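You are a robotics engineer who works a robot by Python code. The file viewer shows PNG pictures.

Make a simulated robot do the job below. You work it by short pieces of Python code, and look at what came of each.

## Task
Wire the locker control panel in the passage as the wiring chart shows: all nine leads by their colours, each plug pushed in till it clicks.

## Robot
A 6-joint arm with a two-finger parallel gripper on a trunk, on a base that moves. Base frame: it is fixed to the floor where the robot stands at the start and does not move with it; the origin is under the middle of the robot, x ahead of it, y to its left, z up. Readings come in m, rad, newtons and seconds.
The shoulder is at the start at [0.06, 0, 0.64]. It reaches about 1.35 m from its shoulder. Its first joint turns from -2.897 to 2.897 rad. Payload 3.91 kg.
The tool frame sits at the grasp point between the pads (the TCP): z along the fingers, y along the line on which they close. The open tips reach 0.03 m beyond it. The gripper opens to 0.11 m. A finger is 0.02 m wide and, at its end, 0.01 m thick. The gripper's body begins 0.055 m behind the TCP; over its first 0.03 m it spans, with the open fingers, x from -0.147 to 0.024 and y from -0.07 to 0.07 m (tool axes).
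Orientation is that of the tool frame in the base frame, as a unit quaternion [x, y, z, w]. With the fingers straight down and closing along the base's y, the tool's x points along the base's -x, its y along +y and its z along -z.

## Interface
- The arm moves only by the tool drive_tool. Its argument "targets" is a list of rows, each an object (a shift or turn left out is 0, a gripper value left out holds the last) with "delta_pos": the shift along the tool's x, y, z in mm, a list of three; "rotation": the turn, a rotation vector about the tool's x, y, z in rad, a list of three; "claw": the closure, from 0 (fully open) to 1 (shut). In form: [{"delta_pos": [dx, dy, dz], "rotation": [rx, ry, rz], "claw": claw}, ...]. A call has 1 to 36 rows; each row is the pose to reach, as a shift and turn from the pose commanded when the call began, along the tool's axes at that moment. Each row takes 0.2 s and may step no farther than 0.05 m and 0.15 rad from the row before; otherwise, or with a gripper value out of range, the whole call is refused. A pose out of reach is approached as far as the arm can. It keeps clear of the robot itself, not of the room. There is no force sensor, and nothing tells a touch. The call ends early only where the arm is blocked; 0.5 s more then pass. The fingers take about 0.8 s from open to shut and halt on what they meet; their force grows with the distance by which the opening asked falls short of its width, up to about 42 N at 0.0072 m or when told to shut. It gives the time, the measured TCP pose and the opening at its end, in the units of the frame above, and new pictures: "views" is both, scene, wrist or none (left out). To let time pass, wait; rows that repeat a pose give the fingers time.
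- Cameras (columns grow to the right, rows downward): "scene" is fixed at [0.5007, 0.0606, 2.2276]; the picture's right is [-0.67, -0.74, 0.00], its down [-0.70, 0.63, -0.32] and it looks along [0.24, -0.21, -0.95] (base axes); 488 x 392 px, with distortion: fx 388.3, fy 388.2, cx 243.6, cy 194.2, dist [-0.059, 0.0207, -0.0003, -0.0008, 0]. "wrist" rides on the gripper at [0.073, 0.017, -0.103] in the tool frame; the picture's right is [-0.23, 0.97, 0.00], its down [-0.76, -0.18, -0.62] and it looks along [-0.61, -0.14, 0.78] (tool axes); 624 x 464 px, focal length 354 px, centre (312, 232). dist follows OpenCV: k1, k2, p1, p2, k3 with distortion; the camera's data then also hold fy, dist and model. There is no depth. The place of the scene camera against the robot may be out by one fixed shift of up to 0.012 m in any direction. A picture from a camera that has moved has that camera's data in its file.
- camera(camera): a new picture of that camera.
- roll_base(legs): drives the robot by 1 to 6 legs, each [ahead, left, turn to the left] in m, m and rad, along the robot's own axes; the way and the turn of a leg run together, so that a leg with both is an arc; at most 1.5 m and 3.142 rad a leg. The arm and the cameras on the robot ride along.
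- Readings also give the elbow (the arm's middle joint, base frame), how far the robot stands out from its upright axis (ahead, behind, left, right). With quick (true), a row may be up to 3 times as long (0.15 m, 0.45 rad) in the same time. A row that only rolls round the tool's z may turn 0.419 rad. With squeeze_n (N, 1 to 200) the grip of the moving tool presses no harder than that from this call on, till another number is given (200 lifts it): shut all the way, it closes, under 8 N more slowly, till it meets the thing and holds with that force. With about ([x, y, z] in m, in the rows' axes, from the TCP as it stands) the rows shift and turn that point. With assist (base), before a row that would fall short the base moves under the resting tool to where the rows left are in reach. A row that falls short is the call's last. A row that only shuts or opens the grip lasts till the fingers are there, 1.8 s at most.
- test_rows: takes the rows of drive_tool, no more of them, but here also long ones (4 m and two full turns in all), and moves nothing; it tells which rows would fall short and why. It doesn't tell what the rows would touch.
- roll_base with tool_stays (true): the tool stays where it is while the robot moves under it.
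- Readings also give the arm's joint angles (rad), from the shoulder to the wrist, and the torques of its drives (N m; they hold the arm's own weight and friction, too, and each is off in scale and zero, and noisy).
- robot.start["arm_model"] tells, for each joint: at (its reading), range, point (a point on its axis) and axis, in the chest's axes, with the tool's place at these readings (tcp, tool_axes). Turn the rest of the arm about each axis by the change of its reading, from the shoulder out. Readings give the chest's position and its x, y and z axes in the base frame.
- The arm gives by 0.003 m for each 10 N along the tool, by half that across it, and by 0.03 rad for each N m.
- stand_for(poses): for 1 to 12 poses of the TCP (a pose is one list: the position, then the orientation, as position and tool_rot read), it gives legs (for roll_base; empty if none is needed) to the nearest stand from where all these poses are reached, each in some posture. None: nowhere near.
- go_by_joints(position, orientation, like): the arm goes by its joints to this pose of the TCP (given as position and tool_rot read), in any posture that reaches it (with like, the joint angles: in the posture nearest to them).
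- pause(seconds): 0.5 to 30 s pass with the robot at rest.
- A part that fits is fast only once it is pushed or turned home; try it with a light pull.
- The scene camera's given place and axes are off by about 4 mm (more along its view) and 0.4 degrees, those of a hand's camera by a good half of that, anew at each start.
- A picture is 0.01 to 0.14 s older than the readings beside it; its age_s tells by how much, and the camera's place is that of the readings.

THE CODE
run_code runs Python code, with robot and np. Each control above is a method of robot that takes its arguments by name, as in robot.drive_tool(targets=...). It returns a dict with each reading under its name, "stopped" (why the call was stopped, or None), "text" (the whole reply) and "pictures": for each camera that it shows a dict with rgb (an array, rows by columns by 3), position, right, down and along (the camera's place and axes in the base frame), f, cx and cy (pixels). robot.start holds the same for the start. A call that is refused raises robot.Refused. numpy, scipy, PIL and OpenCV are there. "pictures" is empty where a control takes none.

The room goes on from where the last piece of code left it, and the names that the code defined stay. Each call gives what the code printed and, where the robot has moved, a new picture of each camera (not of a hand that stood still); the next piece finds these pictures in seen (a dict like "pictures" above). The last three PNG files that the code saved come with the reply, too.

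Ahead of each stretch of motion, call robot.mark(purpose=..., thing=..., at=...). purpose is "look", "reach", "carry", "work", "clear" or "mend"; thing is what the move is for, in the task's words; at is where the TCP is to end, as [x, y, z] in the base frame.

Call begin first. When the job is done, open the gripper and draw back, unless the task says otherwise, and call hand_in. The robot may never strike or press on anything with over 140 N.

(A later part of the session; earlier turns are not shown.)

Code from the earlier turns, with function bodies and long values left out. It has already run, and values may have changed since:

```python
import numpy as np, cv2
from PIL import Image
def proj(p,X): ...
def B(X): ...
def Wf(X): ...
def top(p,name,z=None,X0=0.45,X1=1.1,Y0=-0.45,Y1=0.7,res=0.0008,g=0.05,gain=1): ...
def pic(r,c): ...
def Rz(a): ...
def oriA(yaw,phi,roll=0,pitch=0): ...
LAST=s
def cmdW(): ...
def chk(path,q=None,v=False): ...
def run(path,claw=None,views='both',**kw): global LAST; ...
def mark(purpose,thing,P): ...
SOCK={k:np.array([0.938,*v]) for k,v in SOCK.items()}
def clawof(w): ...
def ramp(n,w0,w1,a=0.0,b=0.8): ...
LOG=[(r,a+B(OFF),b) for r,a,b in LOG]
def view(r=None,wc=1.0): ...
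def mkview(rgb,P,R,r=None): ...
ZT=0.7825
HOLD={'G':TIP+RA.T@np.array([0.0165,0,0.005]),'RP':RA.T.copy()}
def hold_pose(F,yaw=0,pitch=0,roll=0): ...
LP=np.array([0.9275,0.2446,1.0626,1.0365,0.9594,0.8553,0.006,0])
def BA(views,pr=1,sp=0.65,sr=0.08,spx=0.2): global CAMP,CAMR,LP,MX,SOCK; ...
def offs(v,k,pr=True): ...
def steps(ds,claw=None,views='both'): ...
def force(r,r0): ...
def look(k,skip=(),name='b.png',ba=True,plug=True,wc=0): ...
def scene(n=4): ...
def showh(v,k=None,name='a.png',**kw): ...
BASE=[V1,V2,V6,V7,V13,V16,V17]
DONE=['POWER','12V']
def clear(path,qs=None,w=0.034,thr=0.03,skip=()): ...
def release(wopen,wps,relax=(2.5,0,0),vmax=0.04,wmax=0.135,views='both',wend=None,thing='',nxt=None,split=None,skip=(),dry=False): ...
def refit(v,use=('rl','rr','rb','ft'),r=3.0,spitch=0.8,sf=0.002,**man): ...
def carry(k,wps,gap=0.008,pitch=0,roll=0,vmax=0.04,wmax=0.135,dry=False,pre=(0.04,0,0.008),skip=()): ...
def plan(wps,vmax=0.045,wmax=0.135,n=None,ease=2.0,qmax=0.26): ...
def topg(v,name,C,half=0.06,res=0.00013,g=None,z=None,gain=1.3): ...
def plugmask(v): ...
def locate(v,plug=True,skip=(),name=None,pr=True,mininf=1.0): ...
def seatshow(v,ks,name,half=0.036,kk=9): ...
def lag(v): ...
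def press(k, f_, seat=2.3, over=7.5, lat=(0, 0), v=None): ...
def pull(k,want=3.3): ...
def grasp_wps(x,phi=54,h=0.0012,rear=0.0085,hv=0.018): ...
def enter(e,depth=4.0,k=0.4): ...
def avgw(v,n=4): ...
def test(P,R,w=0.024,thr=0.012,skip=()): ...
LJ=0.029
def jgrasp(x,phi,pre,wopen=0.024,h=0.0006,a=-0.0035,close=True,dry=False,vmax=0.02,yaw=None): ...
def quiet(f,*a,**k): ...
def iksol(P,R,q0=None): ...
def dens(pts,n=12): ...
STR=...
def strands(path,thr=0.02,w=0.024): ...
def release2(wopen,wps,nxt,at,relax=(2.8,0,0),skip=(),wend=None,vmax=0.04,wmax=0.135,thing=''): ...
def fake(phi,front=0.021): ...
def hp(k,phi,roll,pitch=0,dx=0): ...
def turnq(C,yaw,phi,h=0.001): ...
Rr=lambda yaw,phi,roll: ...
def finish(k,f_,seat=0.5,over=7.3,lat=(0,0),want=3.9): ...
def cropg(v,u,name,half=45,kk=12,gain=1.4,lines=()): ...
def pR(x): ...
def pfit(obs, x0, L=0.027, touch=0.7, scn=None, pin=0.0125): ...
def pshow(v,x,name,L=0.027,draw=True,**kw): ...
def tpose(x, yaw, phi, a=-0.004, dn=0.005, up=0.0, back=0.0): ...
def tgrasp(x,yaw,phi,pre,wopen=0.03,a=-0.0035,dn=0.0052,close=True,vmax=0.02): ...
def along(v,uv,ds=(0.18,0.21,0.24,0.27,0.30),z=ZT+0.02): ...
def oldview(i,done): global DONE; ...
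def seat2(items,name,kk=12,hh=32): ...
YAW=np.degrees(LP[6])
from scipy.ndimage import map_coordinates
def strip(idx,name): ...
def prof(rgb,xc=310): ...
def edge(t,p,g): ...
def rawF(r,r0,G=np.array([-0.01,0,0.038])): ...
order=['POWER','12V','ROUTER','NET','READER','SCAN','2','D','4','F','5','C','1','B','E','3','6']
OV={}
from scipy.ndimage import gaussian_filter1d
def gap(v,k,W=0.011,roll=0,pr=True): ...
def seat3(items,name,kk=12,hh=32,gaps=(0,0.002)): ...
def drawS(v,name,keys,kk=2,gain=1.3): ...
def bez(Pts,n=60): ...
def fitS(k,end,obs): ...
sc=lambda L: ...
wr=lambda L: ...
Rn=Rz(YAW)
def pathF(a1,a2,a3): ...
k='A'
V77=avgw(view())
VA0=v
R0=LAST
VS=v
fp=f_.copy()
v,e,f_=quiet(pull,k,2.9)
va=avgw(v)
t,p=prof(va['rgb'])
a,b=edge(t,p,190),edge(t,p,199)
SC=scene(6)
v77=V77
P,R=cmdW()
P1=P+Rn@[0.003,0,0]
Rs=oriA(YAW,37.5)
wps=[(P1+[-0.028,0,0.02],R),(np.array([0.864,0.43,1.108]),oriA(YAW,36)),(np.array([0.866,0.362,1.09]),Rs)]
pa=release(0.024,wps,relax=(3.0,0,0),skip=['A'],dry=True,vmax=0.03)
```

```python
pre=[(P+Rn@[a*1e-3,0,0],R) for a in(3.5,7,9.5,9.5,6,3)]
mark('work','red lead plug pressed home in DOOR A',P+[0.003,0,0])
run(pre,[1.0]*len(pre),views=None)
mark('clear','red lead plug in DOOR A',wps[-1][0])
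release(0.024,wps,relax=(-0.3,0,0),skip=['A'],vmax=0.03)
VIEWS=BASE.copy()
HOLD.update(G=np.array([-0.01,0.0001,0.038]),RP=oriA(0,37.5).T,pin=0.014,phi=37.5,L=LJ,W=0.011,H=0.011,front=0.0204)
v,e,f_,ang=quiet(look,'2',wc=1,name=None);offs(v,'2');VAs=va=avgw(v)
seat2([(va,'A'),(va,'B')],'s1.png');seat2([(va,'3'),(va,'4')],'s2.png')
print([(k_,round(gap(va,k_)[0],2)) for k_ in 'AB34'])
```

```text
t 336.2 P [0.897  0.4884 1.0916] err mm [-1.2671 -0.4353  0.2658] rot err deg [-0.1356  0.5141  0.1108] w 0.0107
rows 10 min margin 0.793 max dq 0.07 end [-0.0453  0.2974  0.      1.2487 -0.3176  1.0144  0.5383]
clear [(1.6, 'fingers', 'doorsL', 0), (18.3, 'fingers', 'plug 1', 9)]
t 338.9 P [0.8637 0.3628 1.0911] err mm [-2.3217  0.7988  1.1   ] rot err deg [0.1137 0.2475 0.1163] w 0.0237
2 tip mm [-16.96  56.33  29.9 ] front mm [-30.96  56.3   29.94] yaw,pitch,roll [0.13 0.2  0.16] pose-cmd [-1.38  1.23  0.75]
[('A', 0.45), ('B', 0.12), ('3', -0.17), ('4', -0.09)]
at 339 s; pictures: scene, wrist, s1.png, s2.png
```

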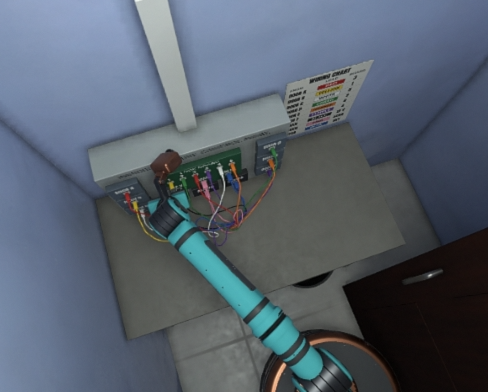

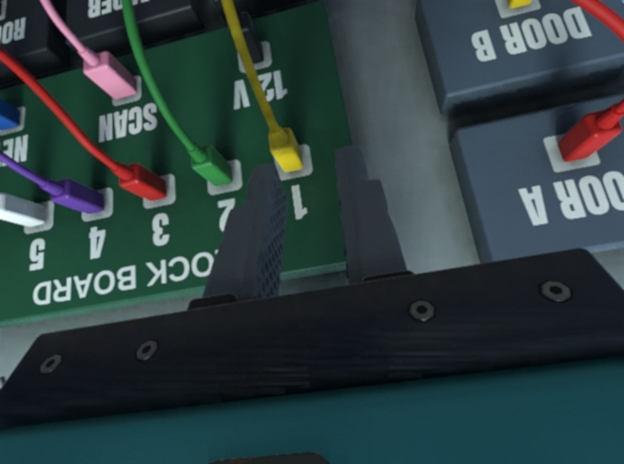

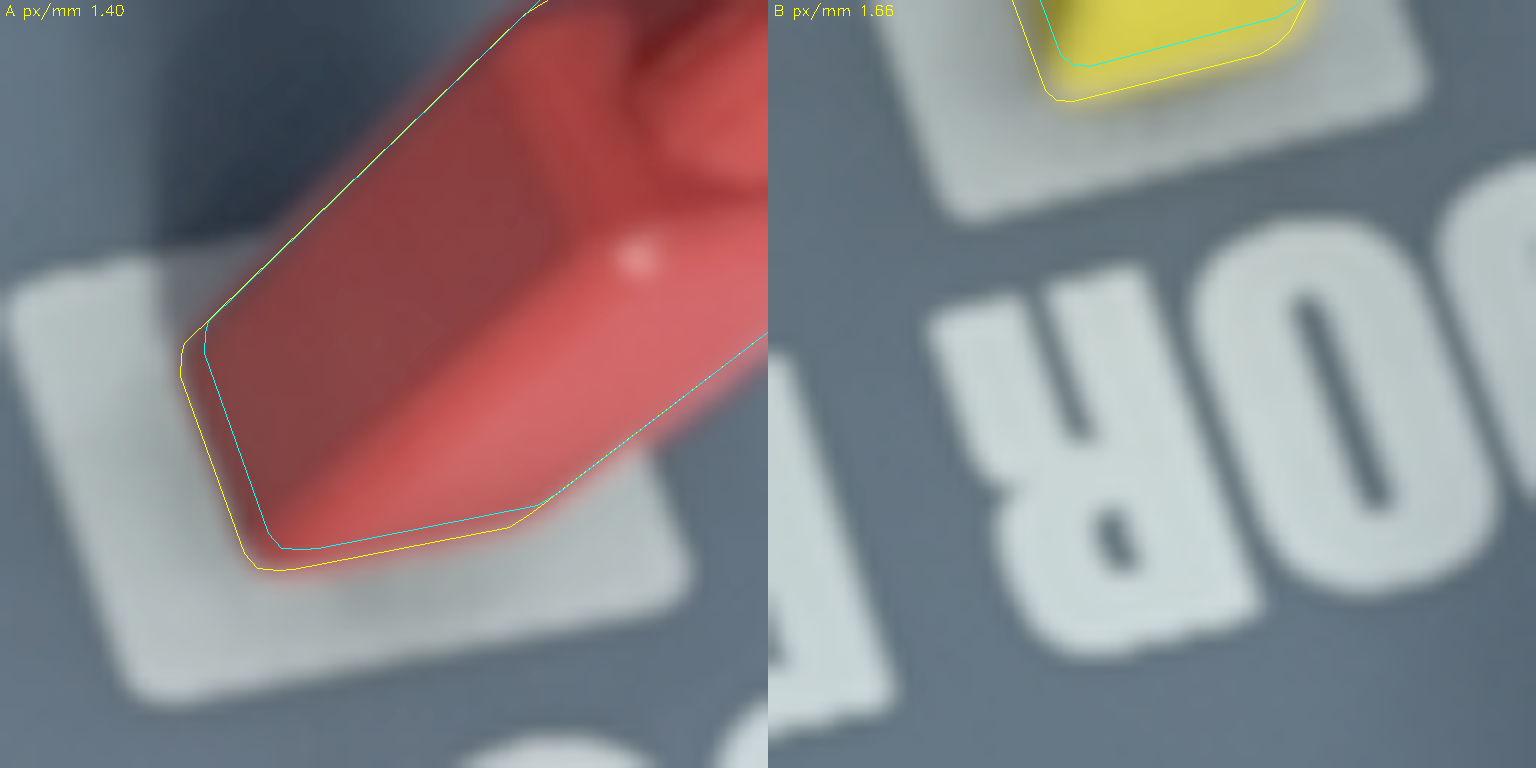

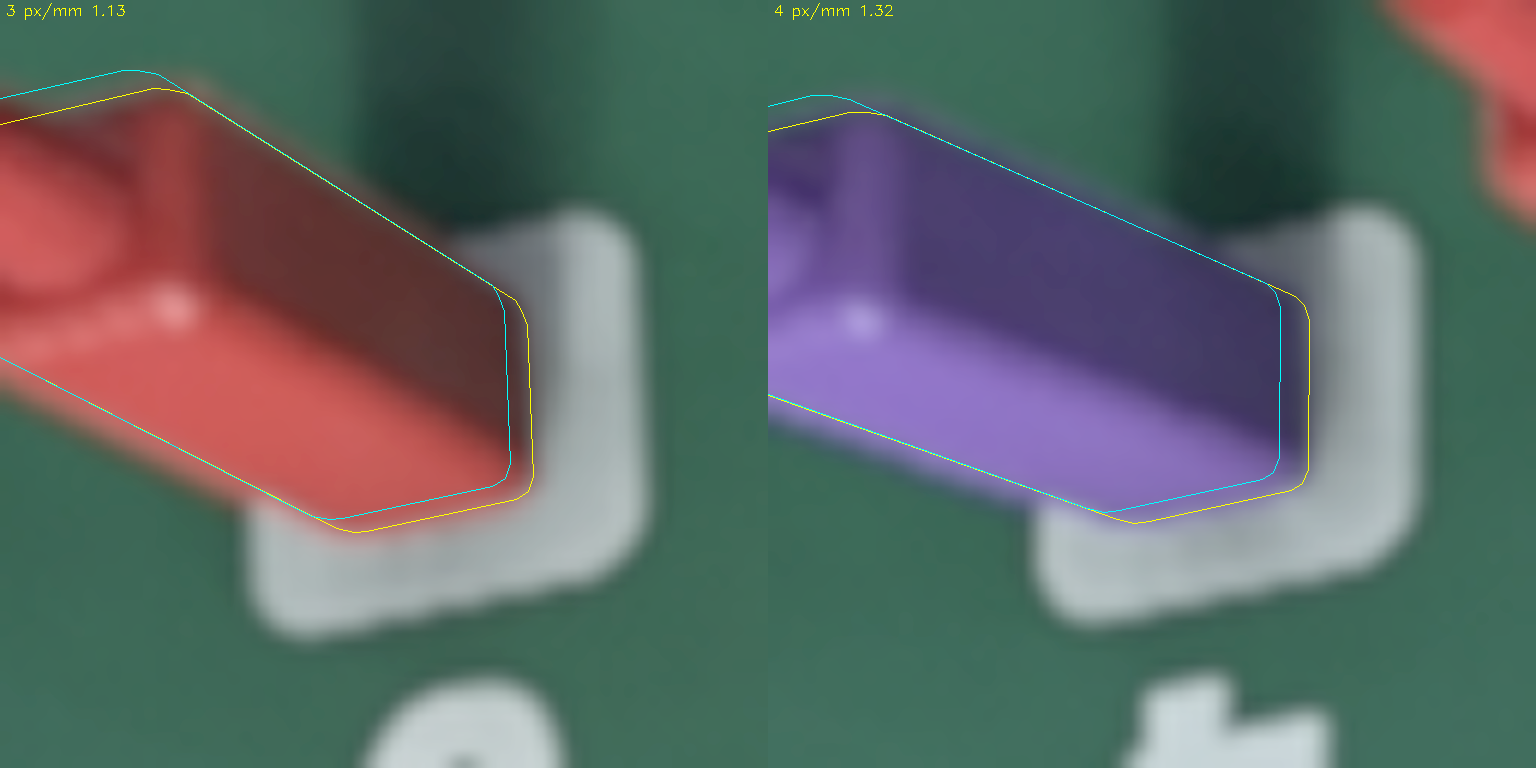

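```python
k='2';Ps,Rs=hold_pose(SOCK[k]+[-0.0006,-0.0015,-0.0002],YAW,0,0)
pa=plan([(Ps+[-0.024,0.006,0.023],Rs),(Ps+[-0.009,0,0.008],Rs),(Ps,Rs)],vmax=0.02);qs=chk(pa);c=clear(pa,qs,w=0.024,skip=[k]);strands(pa)
assert c[0][0]>2
mark('mend','green lead plug in socket 2 (stands 1 mm proud)',Ps)
run(pa)
v,e,f_,ang=quiet(look,k,wc=1,name=None);offs(v,k);R0=LAST;f0=f_.copy()
va=avgw(v);t,p=prof(va['rgb']);a,b=edge(t,p,199),edge(t,p,209);print(a,b,b-a)
showh(va,k,'a.png')
```

```text
rows 7 min margin 0.991 max dq 0.02 end [ 0.0373  0.3005  0.      1.2983 -0.2747  0.9399  0.4615]
clear [(5.4, 'fingers', 'board', 6), (8.3, 'gopro', 'box', 6), (9.2, 'fingers', 'plug 3', 5), (12.8, 'fingers', 'plug 1', 5)]
strands [(10, 'fingers', 'green2', 4), (15, 'fingers', 'yellow1', 3), (16, 'fingers', 'red3', 6)]
t 341.4 P [0.895  0.3038 1.06  ] err mm [-0.2779 -1.9863 -0.5028] rot err deg [ 0.0689 -0.2434  0.1943] w 0.0237
2 tip mm [14.15 -2.83 -0.48] front mm [ 0.15 -2.85 -0.5 ] yaw,pitch,roll [ 0.11 -0.11 -0.01] pose-cmd [ 0.6  -1.38 -0.35]
195.91103590964008 208.15422785097084 12.243191941330764
at 341 s; pictures: scene, wrist, a.png
```

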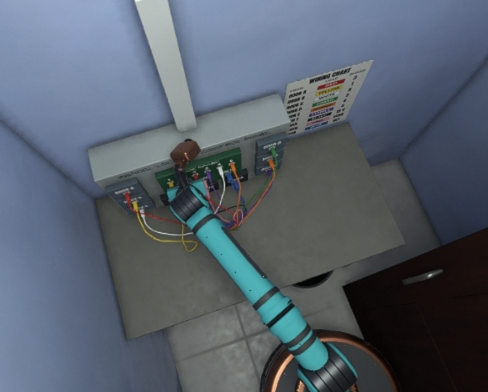

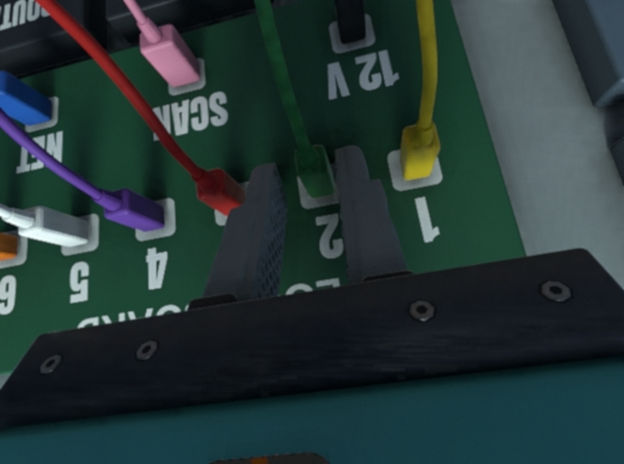

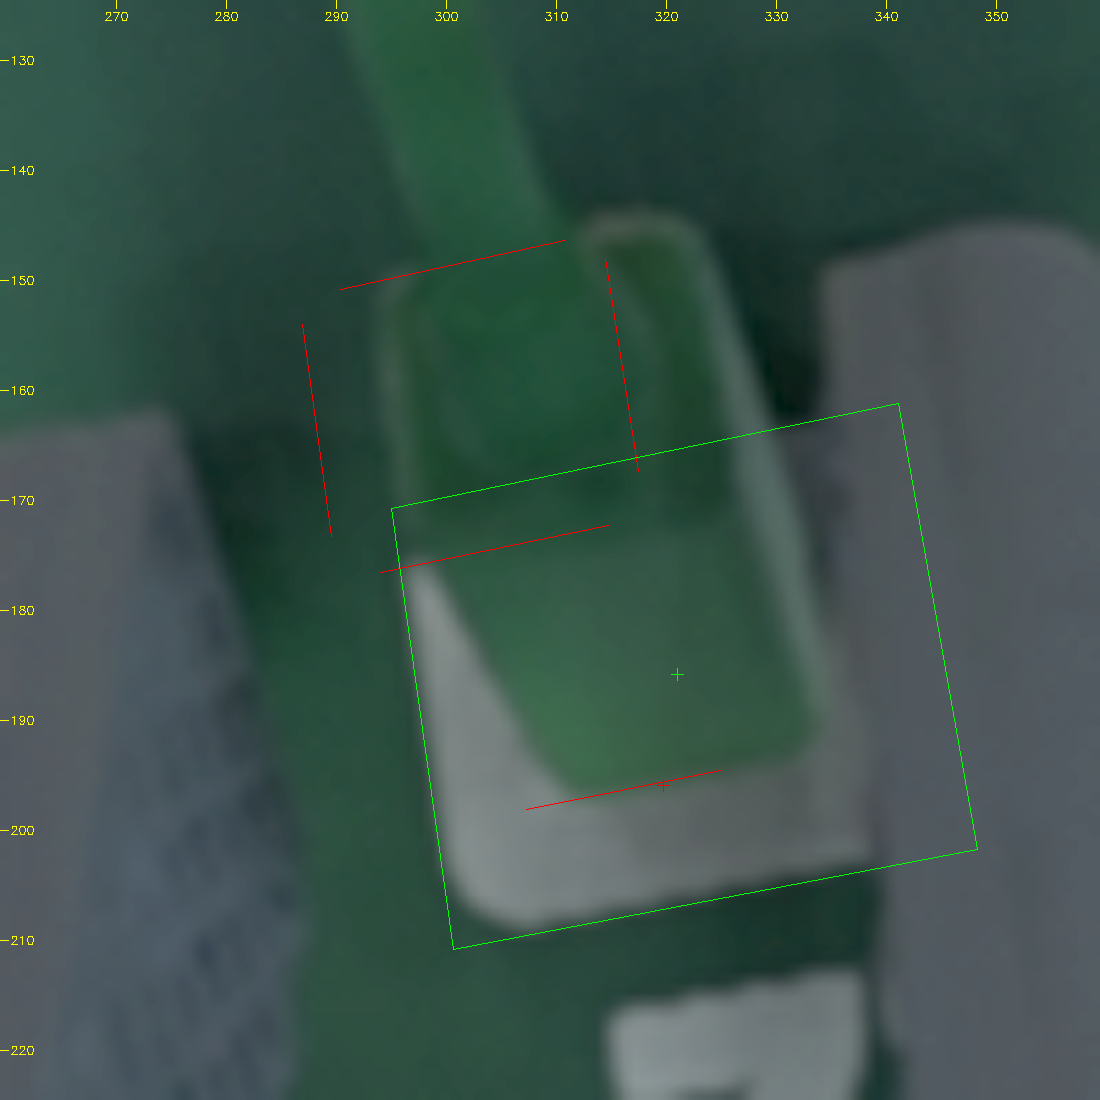

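```python
mark('work','green lead plug pressed home in socket 2',cmdW()[0]+[0.001,0.002,0])
ds=np.array([-0.3,2.2,0.2])
steps([ds,ds]+[ds+[11.6*a,0,0] for a in(0.22,0.45,0.67,0.87,1)],[clawof(0.019)]+[1.0]*6)
v,e,f_,ang=quiet(look,k,name=None);offs(v,k);print('F',np.round(force(LAST,R0),1),'advance mm',np.round(1e3*(f_-f0),2))
va=avgw(v);t,p=prof(va['rgb']);a,b=edge(t,p,198),edge(t,p,207);print(a,b,b-a)
showh(va,k,'a.png')
```

```text
t 343.3 P [0.8955 0.3083 1.0617] err mm [-11.0138   0.2377   0.9972] rot err deg [-0.4326  1.613  -0.2061] w 0.0105
2 tip mm [13.93  0.28  0.52] front mm [-0.07  0.34  0.87] yaw,pitch,roll [-0.27  1.43 -0.35] pose-cmd [-10.45  -0.06   1.66]
F [-38.4  -9.2  -2.2] advance mm [-0.21  3.19  1.38]
196.06997780214036 205.2704636758913 9.20048587375095
at 343 s; pictures: scene, wrist, a.png
```

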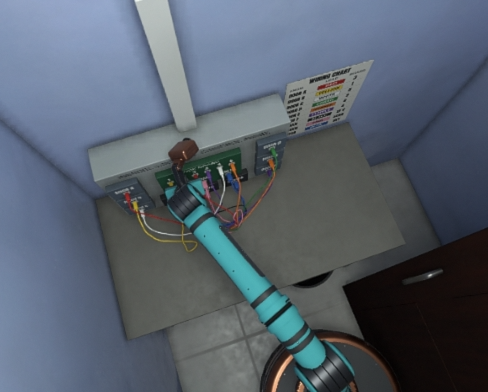

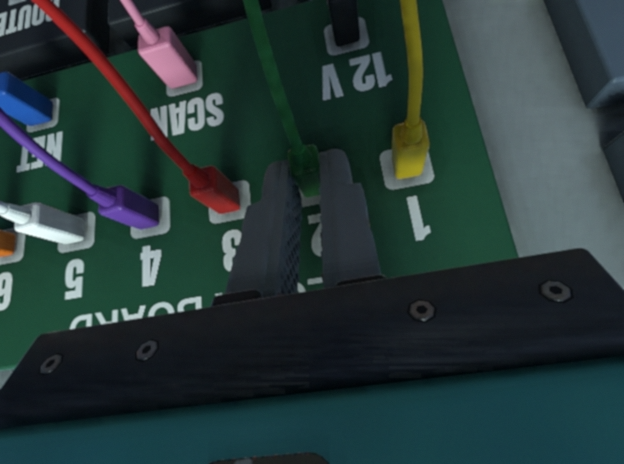

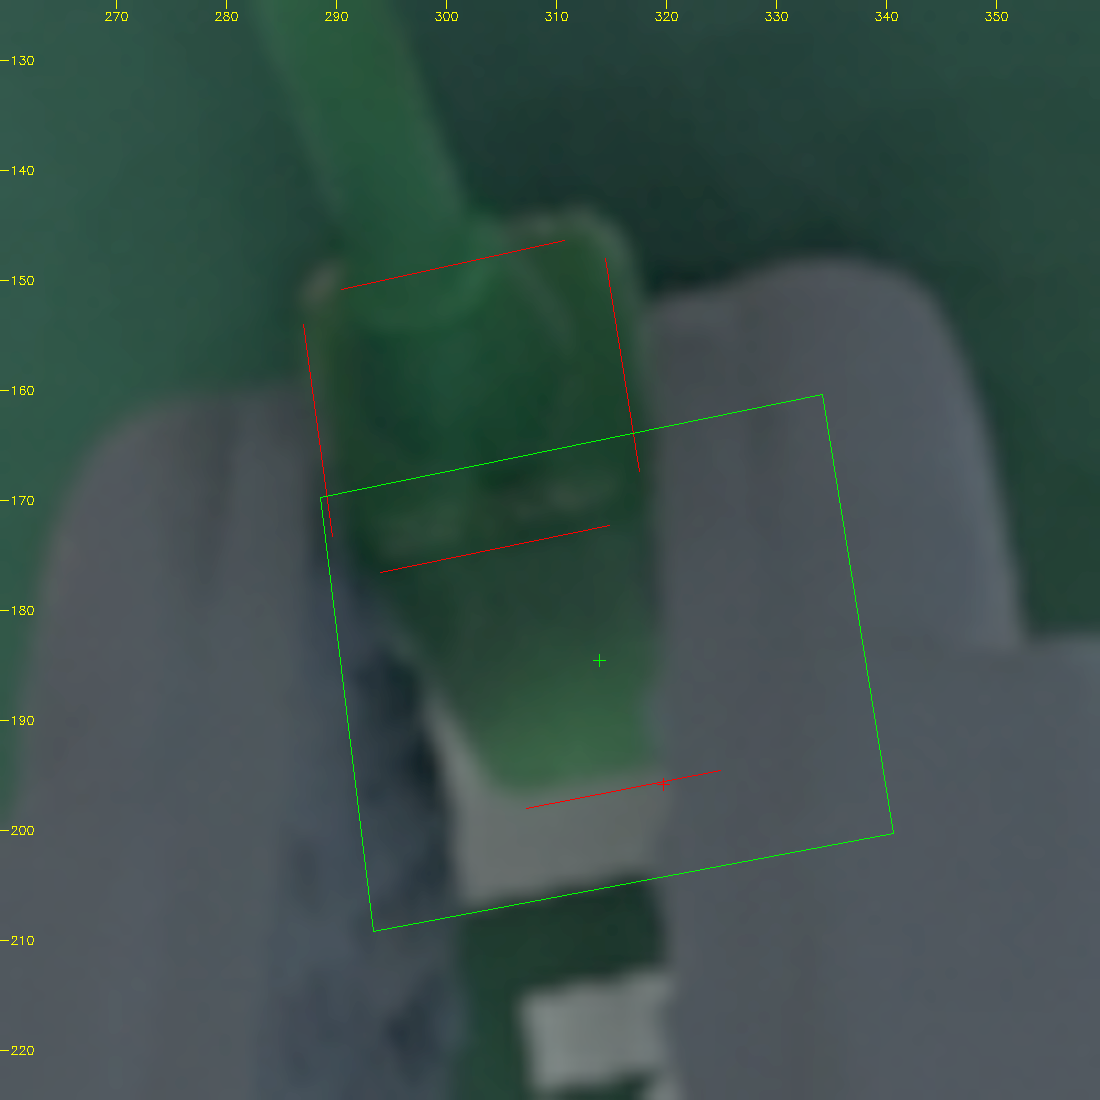

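```python
blank=np.zeros((464,624,3),np.uint8)
for Pc in([0.858,0.175,1.086],[0.84,0.19,1.09],[0.835,0.2,1.085],[0.825,0.205,1.085],[0.84,0.2,1.095]):
    v_=mkview(blank,np.array(Pc),Rs,LAST)
    print(Pc,{k_:(np.round(proj(v_,B(SOCK[k_]))).astype(int).tolist(),round(float(np.linalg.norm(proj(v_,B(SOCK[k_]))-proj(v_,B(SOCK[k_]-[0.001,0,0])))),2)) for k_ in('2','6','F','E')})
```

```text
[0.858, 0.175, 1.086] {'2': ([564, 118], 1.4), '6': ([262, 181], 0.8), 'F': ([66, 21], 1.51), 'E': ([62, 130], 1.41)}
[0.84, 0.19, 1.09] {'2': ([519, 134], 1.07), '6': ([248, 190], 0.75), 'F': ([69, 39], 1.36), 'E': ([65, 142], 1.27)}
[0.835, 0.2, 1.085] {'2': ([500, 149], 0.94), '6': ([237, 202], 0.73), 'F': ([63, 51], 1.32), 'E': ([59, 153], 1.25)}
[0.825, 0.205, 1.085] {'2': ([487, 158], 0.83), '6': ([236, 208], 0.69), 'F': ([68, 61], 1.25), 'E': ([64, 160], 1.18)}
[0.84, 0.2, 1.095] {'2': ([499, 130], 1.01), '6': ([233, 186], 0.79), 'F': ([59, 37], 1.37), 'E': ([54, 139], 1.3)}
at 343 s; pictures: none, as the robot has not moved
```

```python
P,R=cmdW();P1=P+Rn@[-0.0098,0,0]
wps=[(P1+[-0.028,0,0.024],R),(np.array([0.848,0.25,1.098]),R),(np.array([0.843,0.19,1.094]),R)]
pa=release(0.024,wps,relax=(-9.8,0,0),skip=['2'],dry=True,vmax=0.035);n=len(pa)
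clear(pa[5:],None,w=0.11);strands(pa[5:],0.025,0.11)
pre=[(P+Rn@[-0.004,0,0],R),(P+Rn@[-0.0085,0,0],R),(P1,R)]
cl=[1.0]*3+[clawof(0.024)]*5+ramp(n-5,0.024,0.11)
print(np.round([p for p,_ in pa],3),np.round(cl,2))
mark('clear','green lead plug in socket 2',wps[-1][0])
run(pre+pa,cl)
VIEWS=BASE.copy()
v=view(None,1);quiet(locate,v,False);quiet(BA,BASE+[v]);VE=va=avgw(v)
seat2([(va,'2'),(va,'6')],'s1.png');seat3([(va,'F',31),(va,'E',52)],'s2.png');seat2([(va,'D'),(va,'NET')],'s3.png')
print([(k_,round(gap(va,k_)[0],2)) for k_ in '2D'])
```

```text
rows 9 min margin 1.024 max dq 0.05 end [ 0.1676  0.1511  0.      1.435  -0.1808  0.9228  0.2997]
clear [(4.0, 'fingers', 'board', 0), (8.0, 'gopro', 'box', 0), (10.6, 'fingers', 'plug 1', 2), (11.4, 'fingers', 'plug 3', 0)]
clear []
strands []
[[0.897 0.308 1.061]
 [0.897 0.308 1.061]
 [0.891 0.308 1.066]
 [0.874 0.308 1.08 ]
 [0.856 0.287 1.094]
 [0.849 0.253 1.098]
 [0.844 0.22  1.097]
 [0.843 0.197 1.095]
 [0.843 0.19  1.094]] [1.   1.   1.   0.78 0.78 0.78 0.78 0.78 0.54 0.29 0.05 0.  ]
t 346.4 P [0.8443 0.192  1.094 ] err mm [1.294  2.0309 0.    ] rot err deg [ 0.2247 -0.0996  0.0104] w 0.11
[('2', 0.65), ('D', 0.59)]
at 346 s; pictures: scene, wrist, s1.png, s2.png, s3.png
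```

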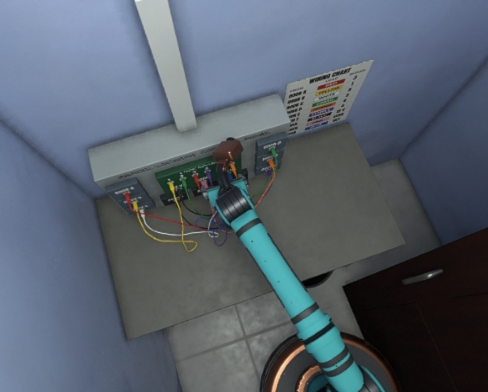

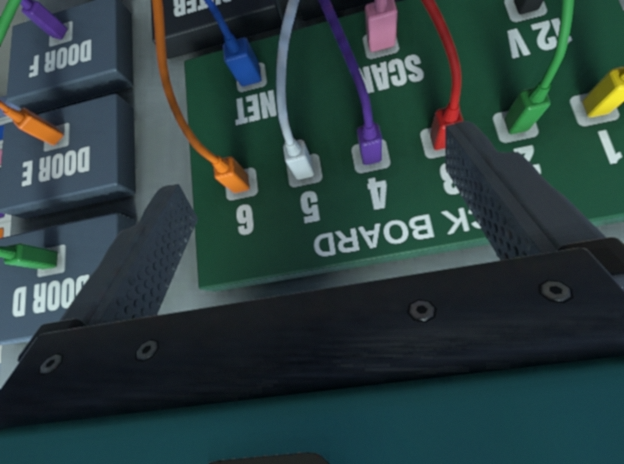

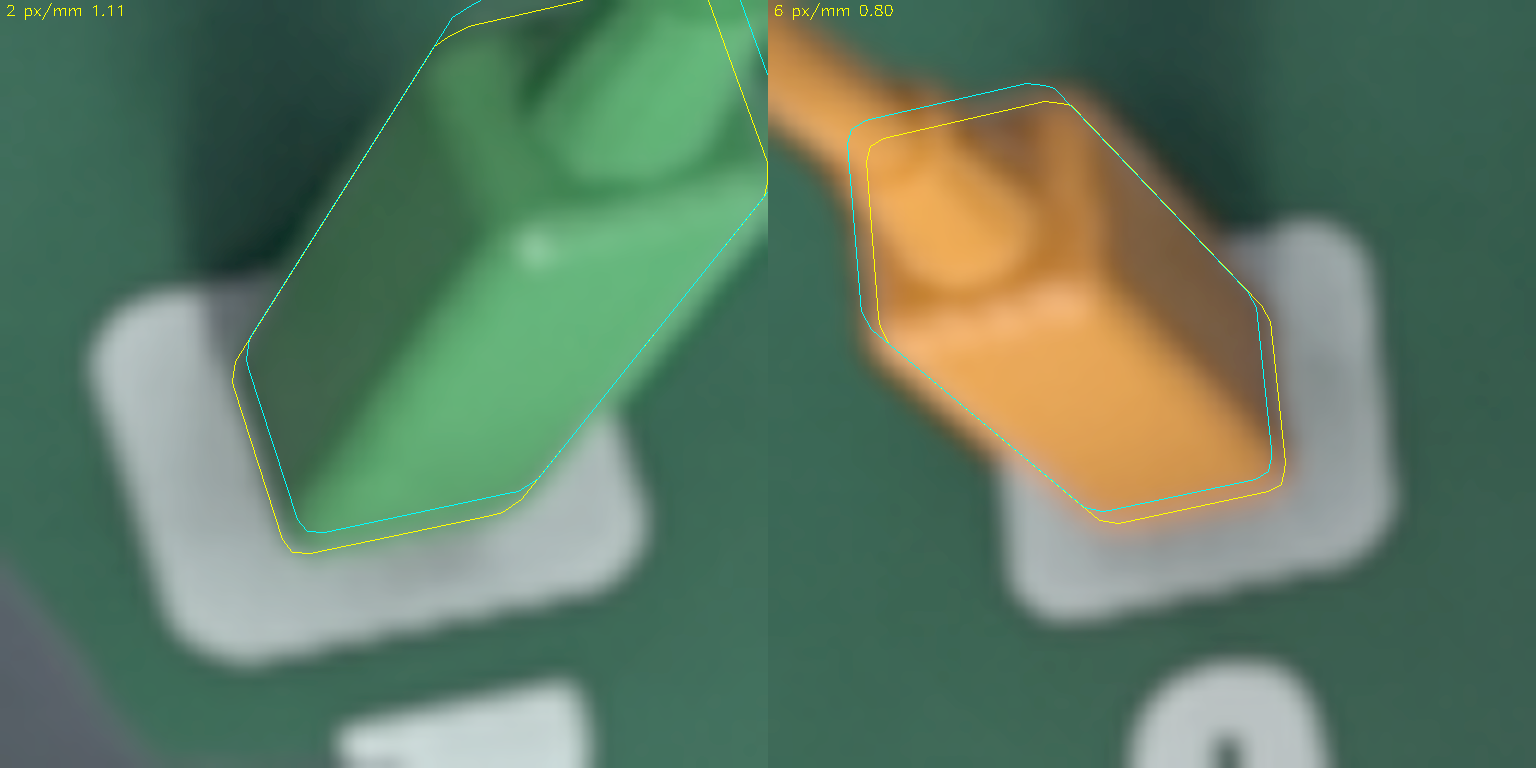

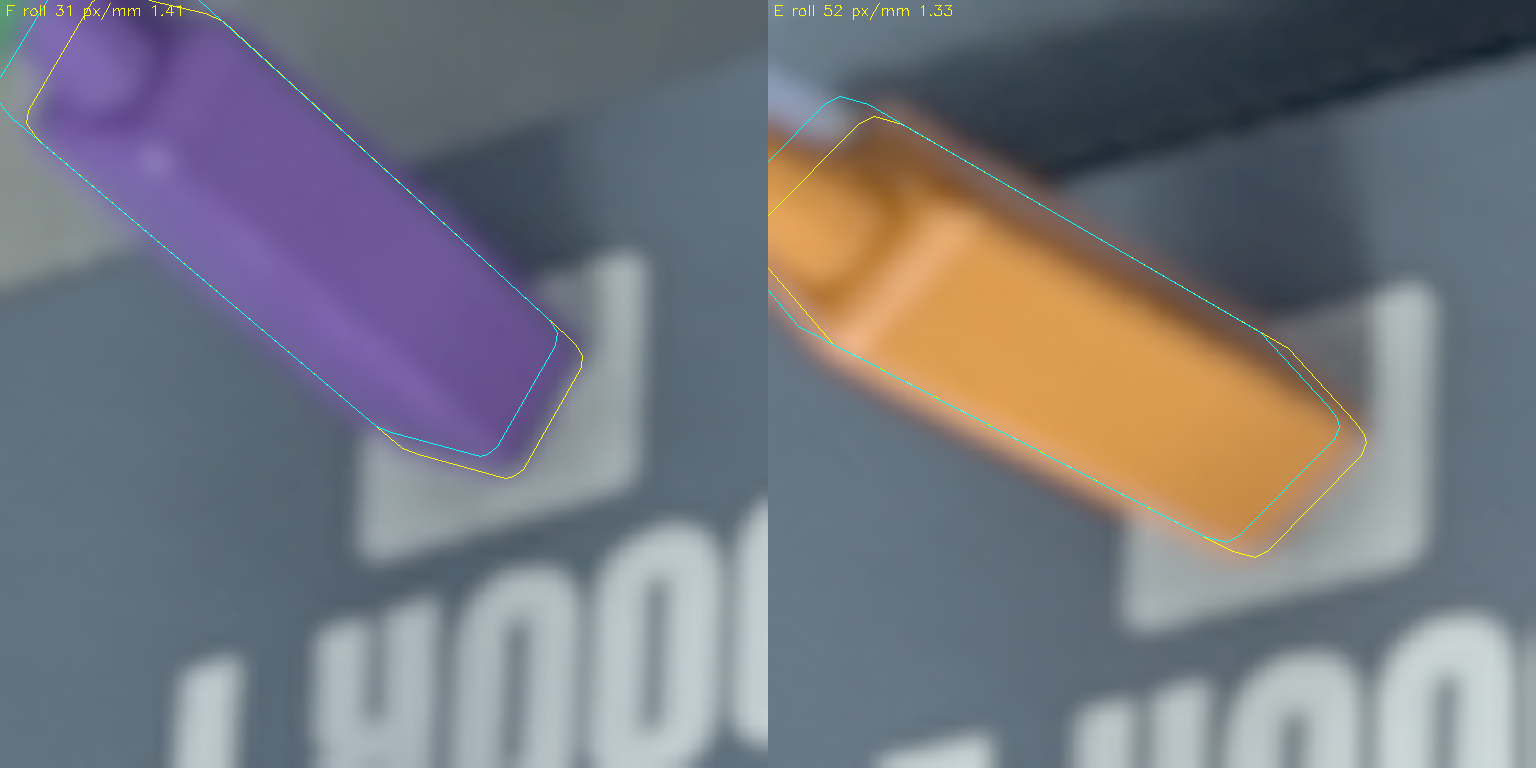

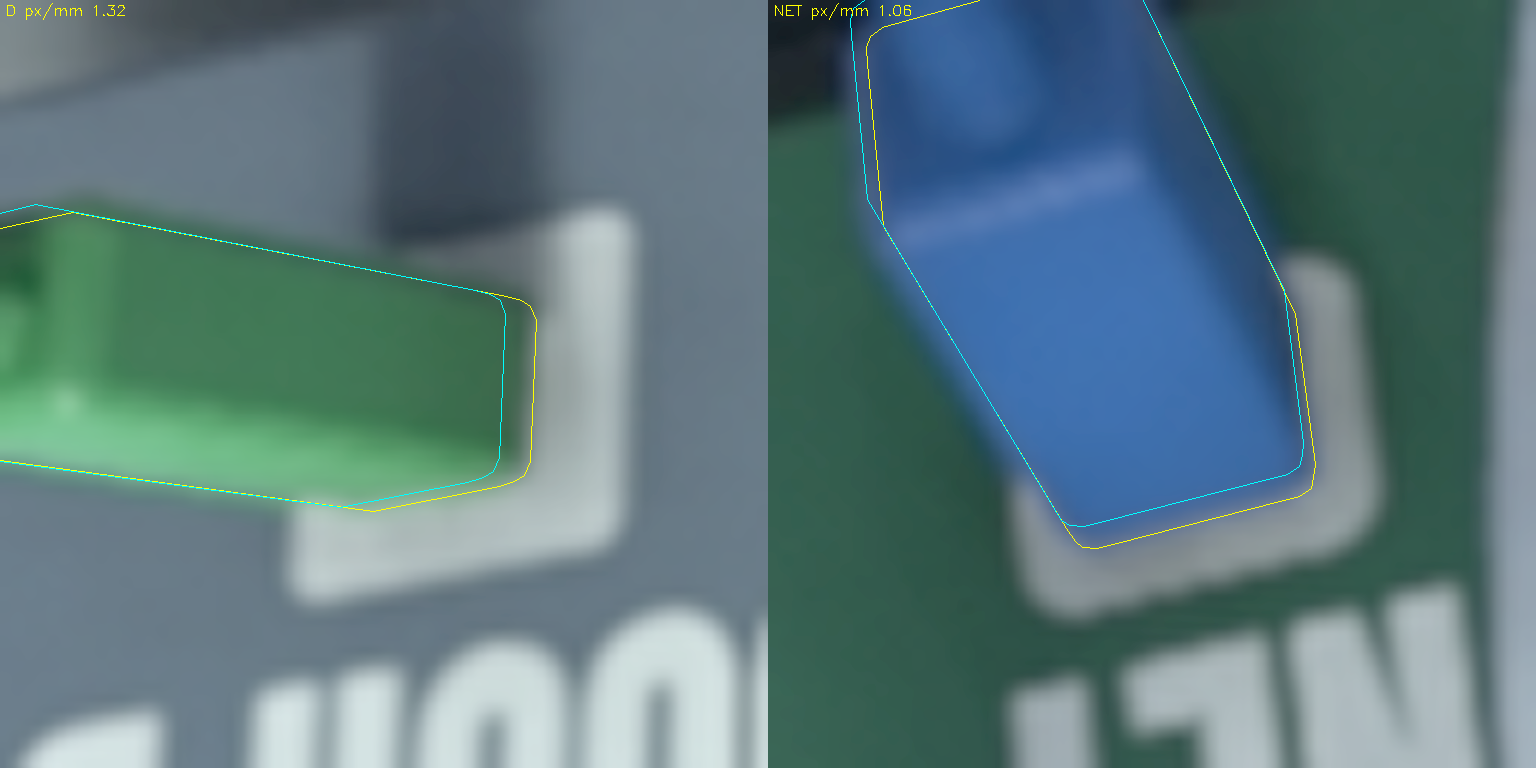

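```python
def gap2(v,k,PWID=0.0192):
    # near-side plate edge gives the local registration error; the plug's front edge is corrected by it
    C=Wf(v['position']);sg=np.sign(C[1]-SOCK[k][1]);im=v['rgb'].astype(float).mean(2);Rn=Rz(np.degrees(LP[6]))
    y=np.arange(0.001,0.014,0.00005);out=[]
    for dz in np.linspace(-0.002,0.003,6):
        u=proj(v,B(SOCK[k]+np.c_[0*y,sg*y,0*y+dz]@Rn.T));out.append(map_coordinates(im,[u[:,1],u[:,0]],order=3))
    p=np.mean(out,0);d=gaussian_filter1d(np.gradient(p),3)
    def pk(d,c,h):
        i=np.argmax(np.where(np.abs(y-c)<h,d,-9));w=np.clip(d-0.5*d[i],0,None)*(np.abs(y-y[i])<0.0012);return (w@y)/w.sum()
    yp,ye=pk(-d,0.0096,0.0015),pk(d,0.0049,0.0014);tn=abs(C[1]-SOCK[k][1])/(SOCK[k][0]-C[0])
    return round(1e3*yp,2),round(1e3*ye,2),'gap %.2f'%(1e3*(0.0052-(ye-(yp-0.0096)))/tn)
print(VE['obs'].keys())
for nm,v_,k_ in[('now',VE,'D'),('131',OV[131],'D'),('121',OV[121],'D'),('82',OV[82],'D'),('now',VE,'2'),('131',OV[131],'2'),('82',OV[82],'2'),('131',OV[131],'3'),('121',OV[121],'3'),('121',OV[121],'4'),('125',OV[125],'1'),('now',VE,'1'),('As',VAs,'A'),('As',VAs,'4'),('As',VAs,'3')]:
    print(nm,k_,gap2(v_,k_))
seat2([(VE,'D'),(OV[131],'D')],'s1.png')
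```

```text
dict_keys(['D', 'E', 'F', '1', '2', '3', '4', '5', '6', '12V', 'SCAN', 'NET', 'ROUTER'])
now D (10.82, 4.6, 'gap 1.78')
131 D (10.98, 5.31, 'gap 1.26')
121 D (10.69, 5.15, 'gap 1.25')
82 D (11.14, 4.85, 'gap 1.67')
now 2 (10.77, 4.92, 'gap 3.01')
131 2 (10.74, 4.64, 'gap 2.86')
82 2 (10.7, 4.62, 'gap 2.70')
131 3 (10.73, 5.13, 'gap 3.21')
121 3 (10.73, 3.97, 'gap 3.80')
121 4 (10.87, 5.15, 'gap 3.48')
125 1 (10.69, 5.19, 'gap 2.82')
now 1 (10.79, 5.01, 'gap 2.00')
As A (10.74, 5.02, 'gap 2.21')
As 4 (11.11, 5.26, 'gap 1.70')
As 3 (10.92, 5.31, 'gap 1.93')
at 346 s; pictures: s1.png
```

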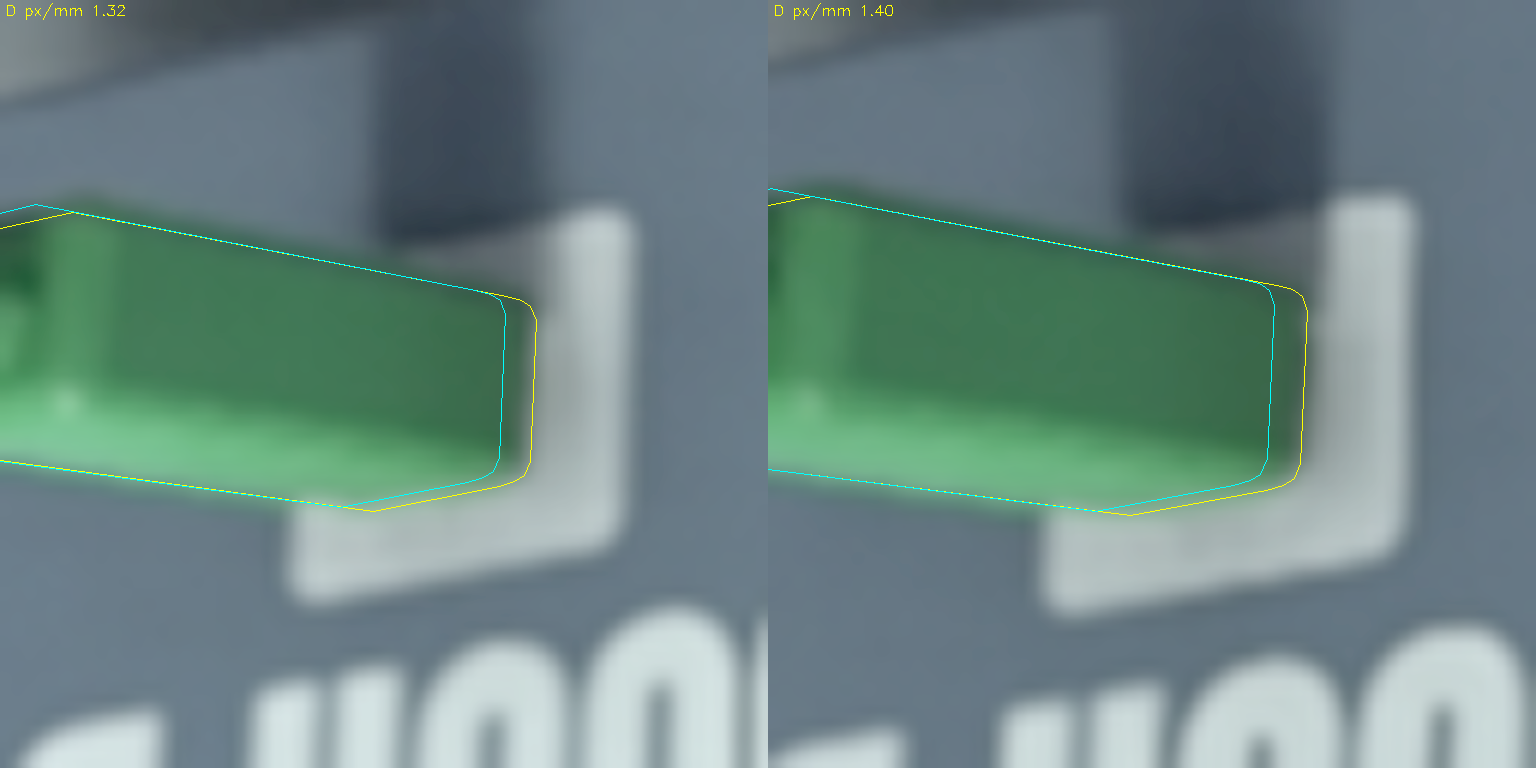

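```python
i2=[i for i,l in enumerate(LOG) if abs(l[0]['t']-341.4)<0.2][0]
t,p=prof(pic(LOG[i2][0],'wrist')['rgb'],xc=318);print('socket 2 margin before re-press',edge(t,p,206.5)-edge(t,p,196))
tgt=(np.array([0.66,0.225,1.13]),oriA(0,42))
pa=plan([tgt],vmax=0.04);qs=chk(pa);c=clear(pa,qs,w=0.11);strands(pa,0.025,0.11)
assert not c or c[0][0]>5
mark('clear','locker control panel',tgt[0])
run(pa,clawof(0.11))
VF=avgw(view());SC=scene(6)
Image.fromarray(VF['rgb']).rotate(180).resize((1404,1044),Image.LANCZOS).save('s1.png')
Image.fromarray(SC['rgb']).resize((1220,980),Image.LANCZOS).save('s2.png')
```

```text
socket 2 margin before re-press 10.255683502519787
rows 7 min margin 0.858 max dq 0.06 end [ 0.006  -0.1427  0.      1.7079 -0.3395  0.9139  0.5208]
clear []
strands []
t 348.3 P [0.6613 0.2253 1.1308] err mm [1.2687 0.2719 0.8   ] rot err deg [-0.0439 -0.0254  0.1668] w 0.11
at 348 s; pictures: scene, wrist, s1.png, s2.png
```

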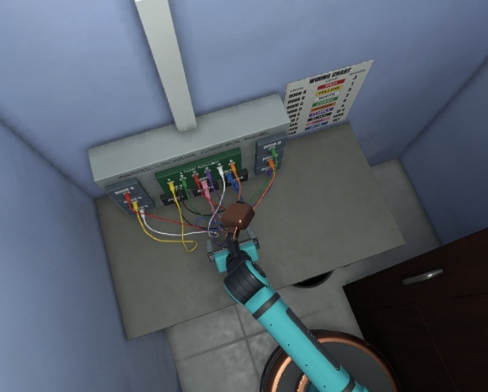

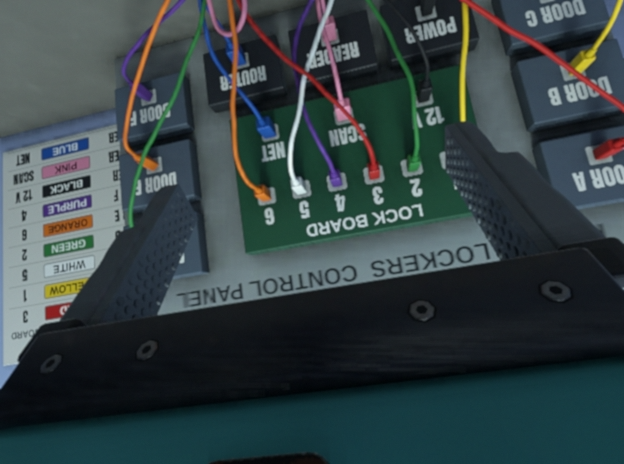

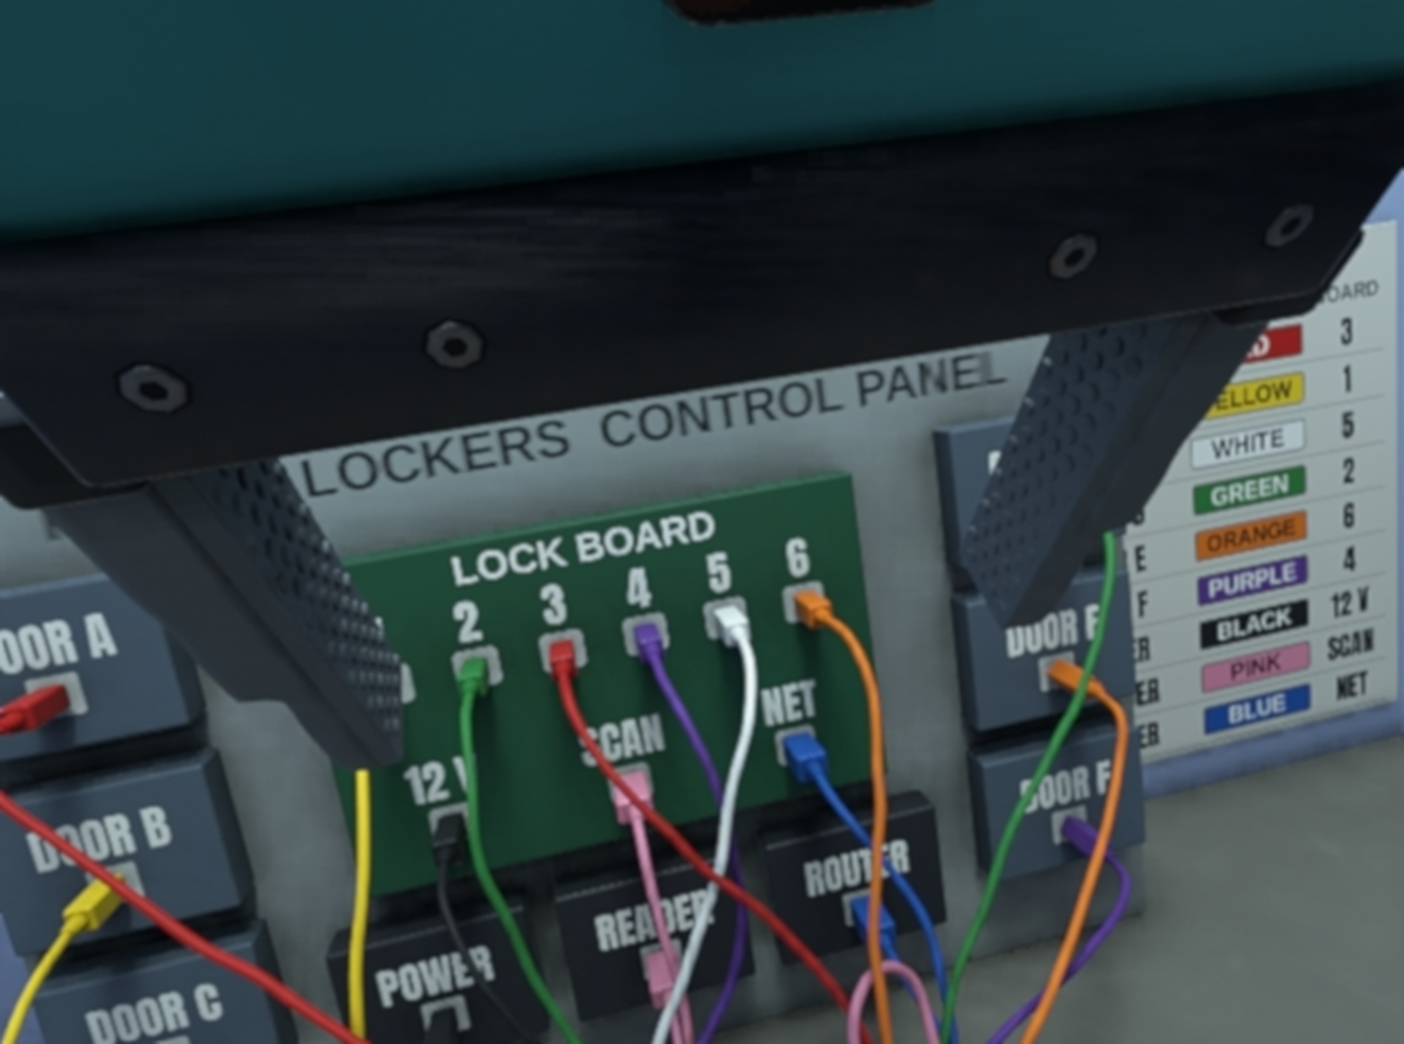

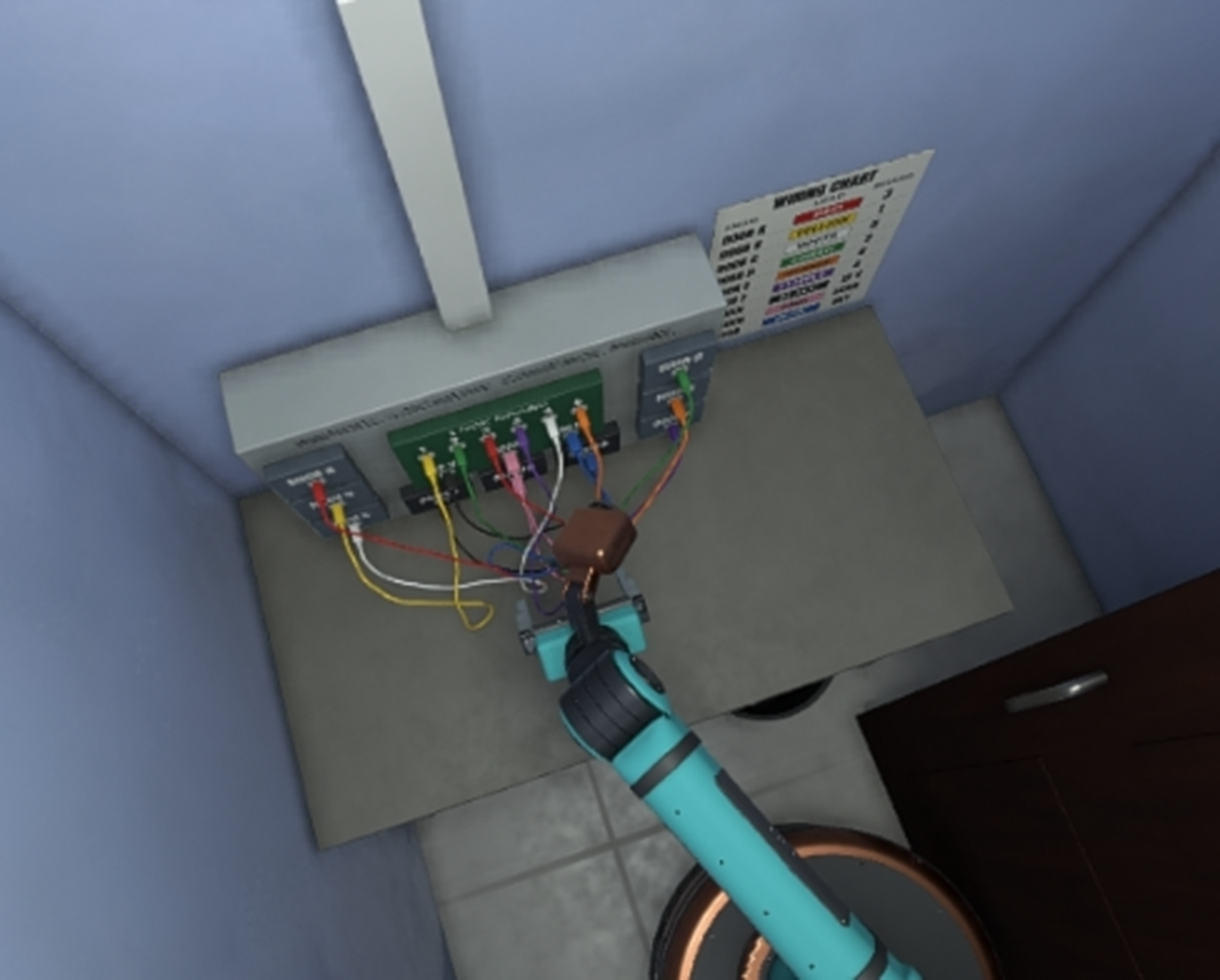

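Request:
hand_in()

```text
Handed in.
```

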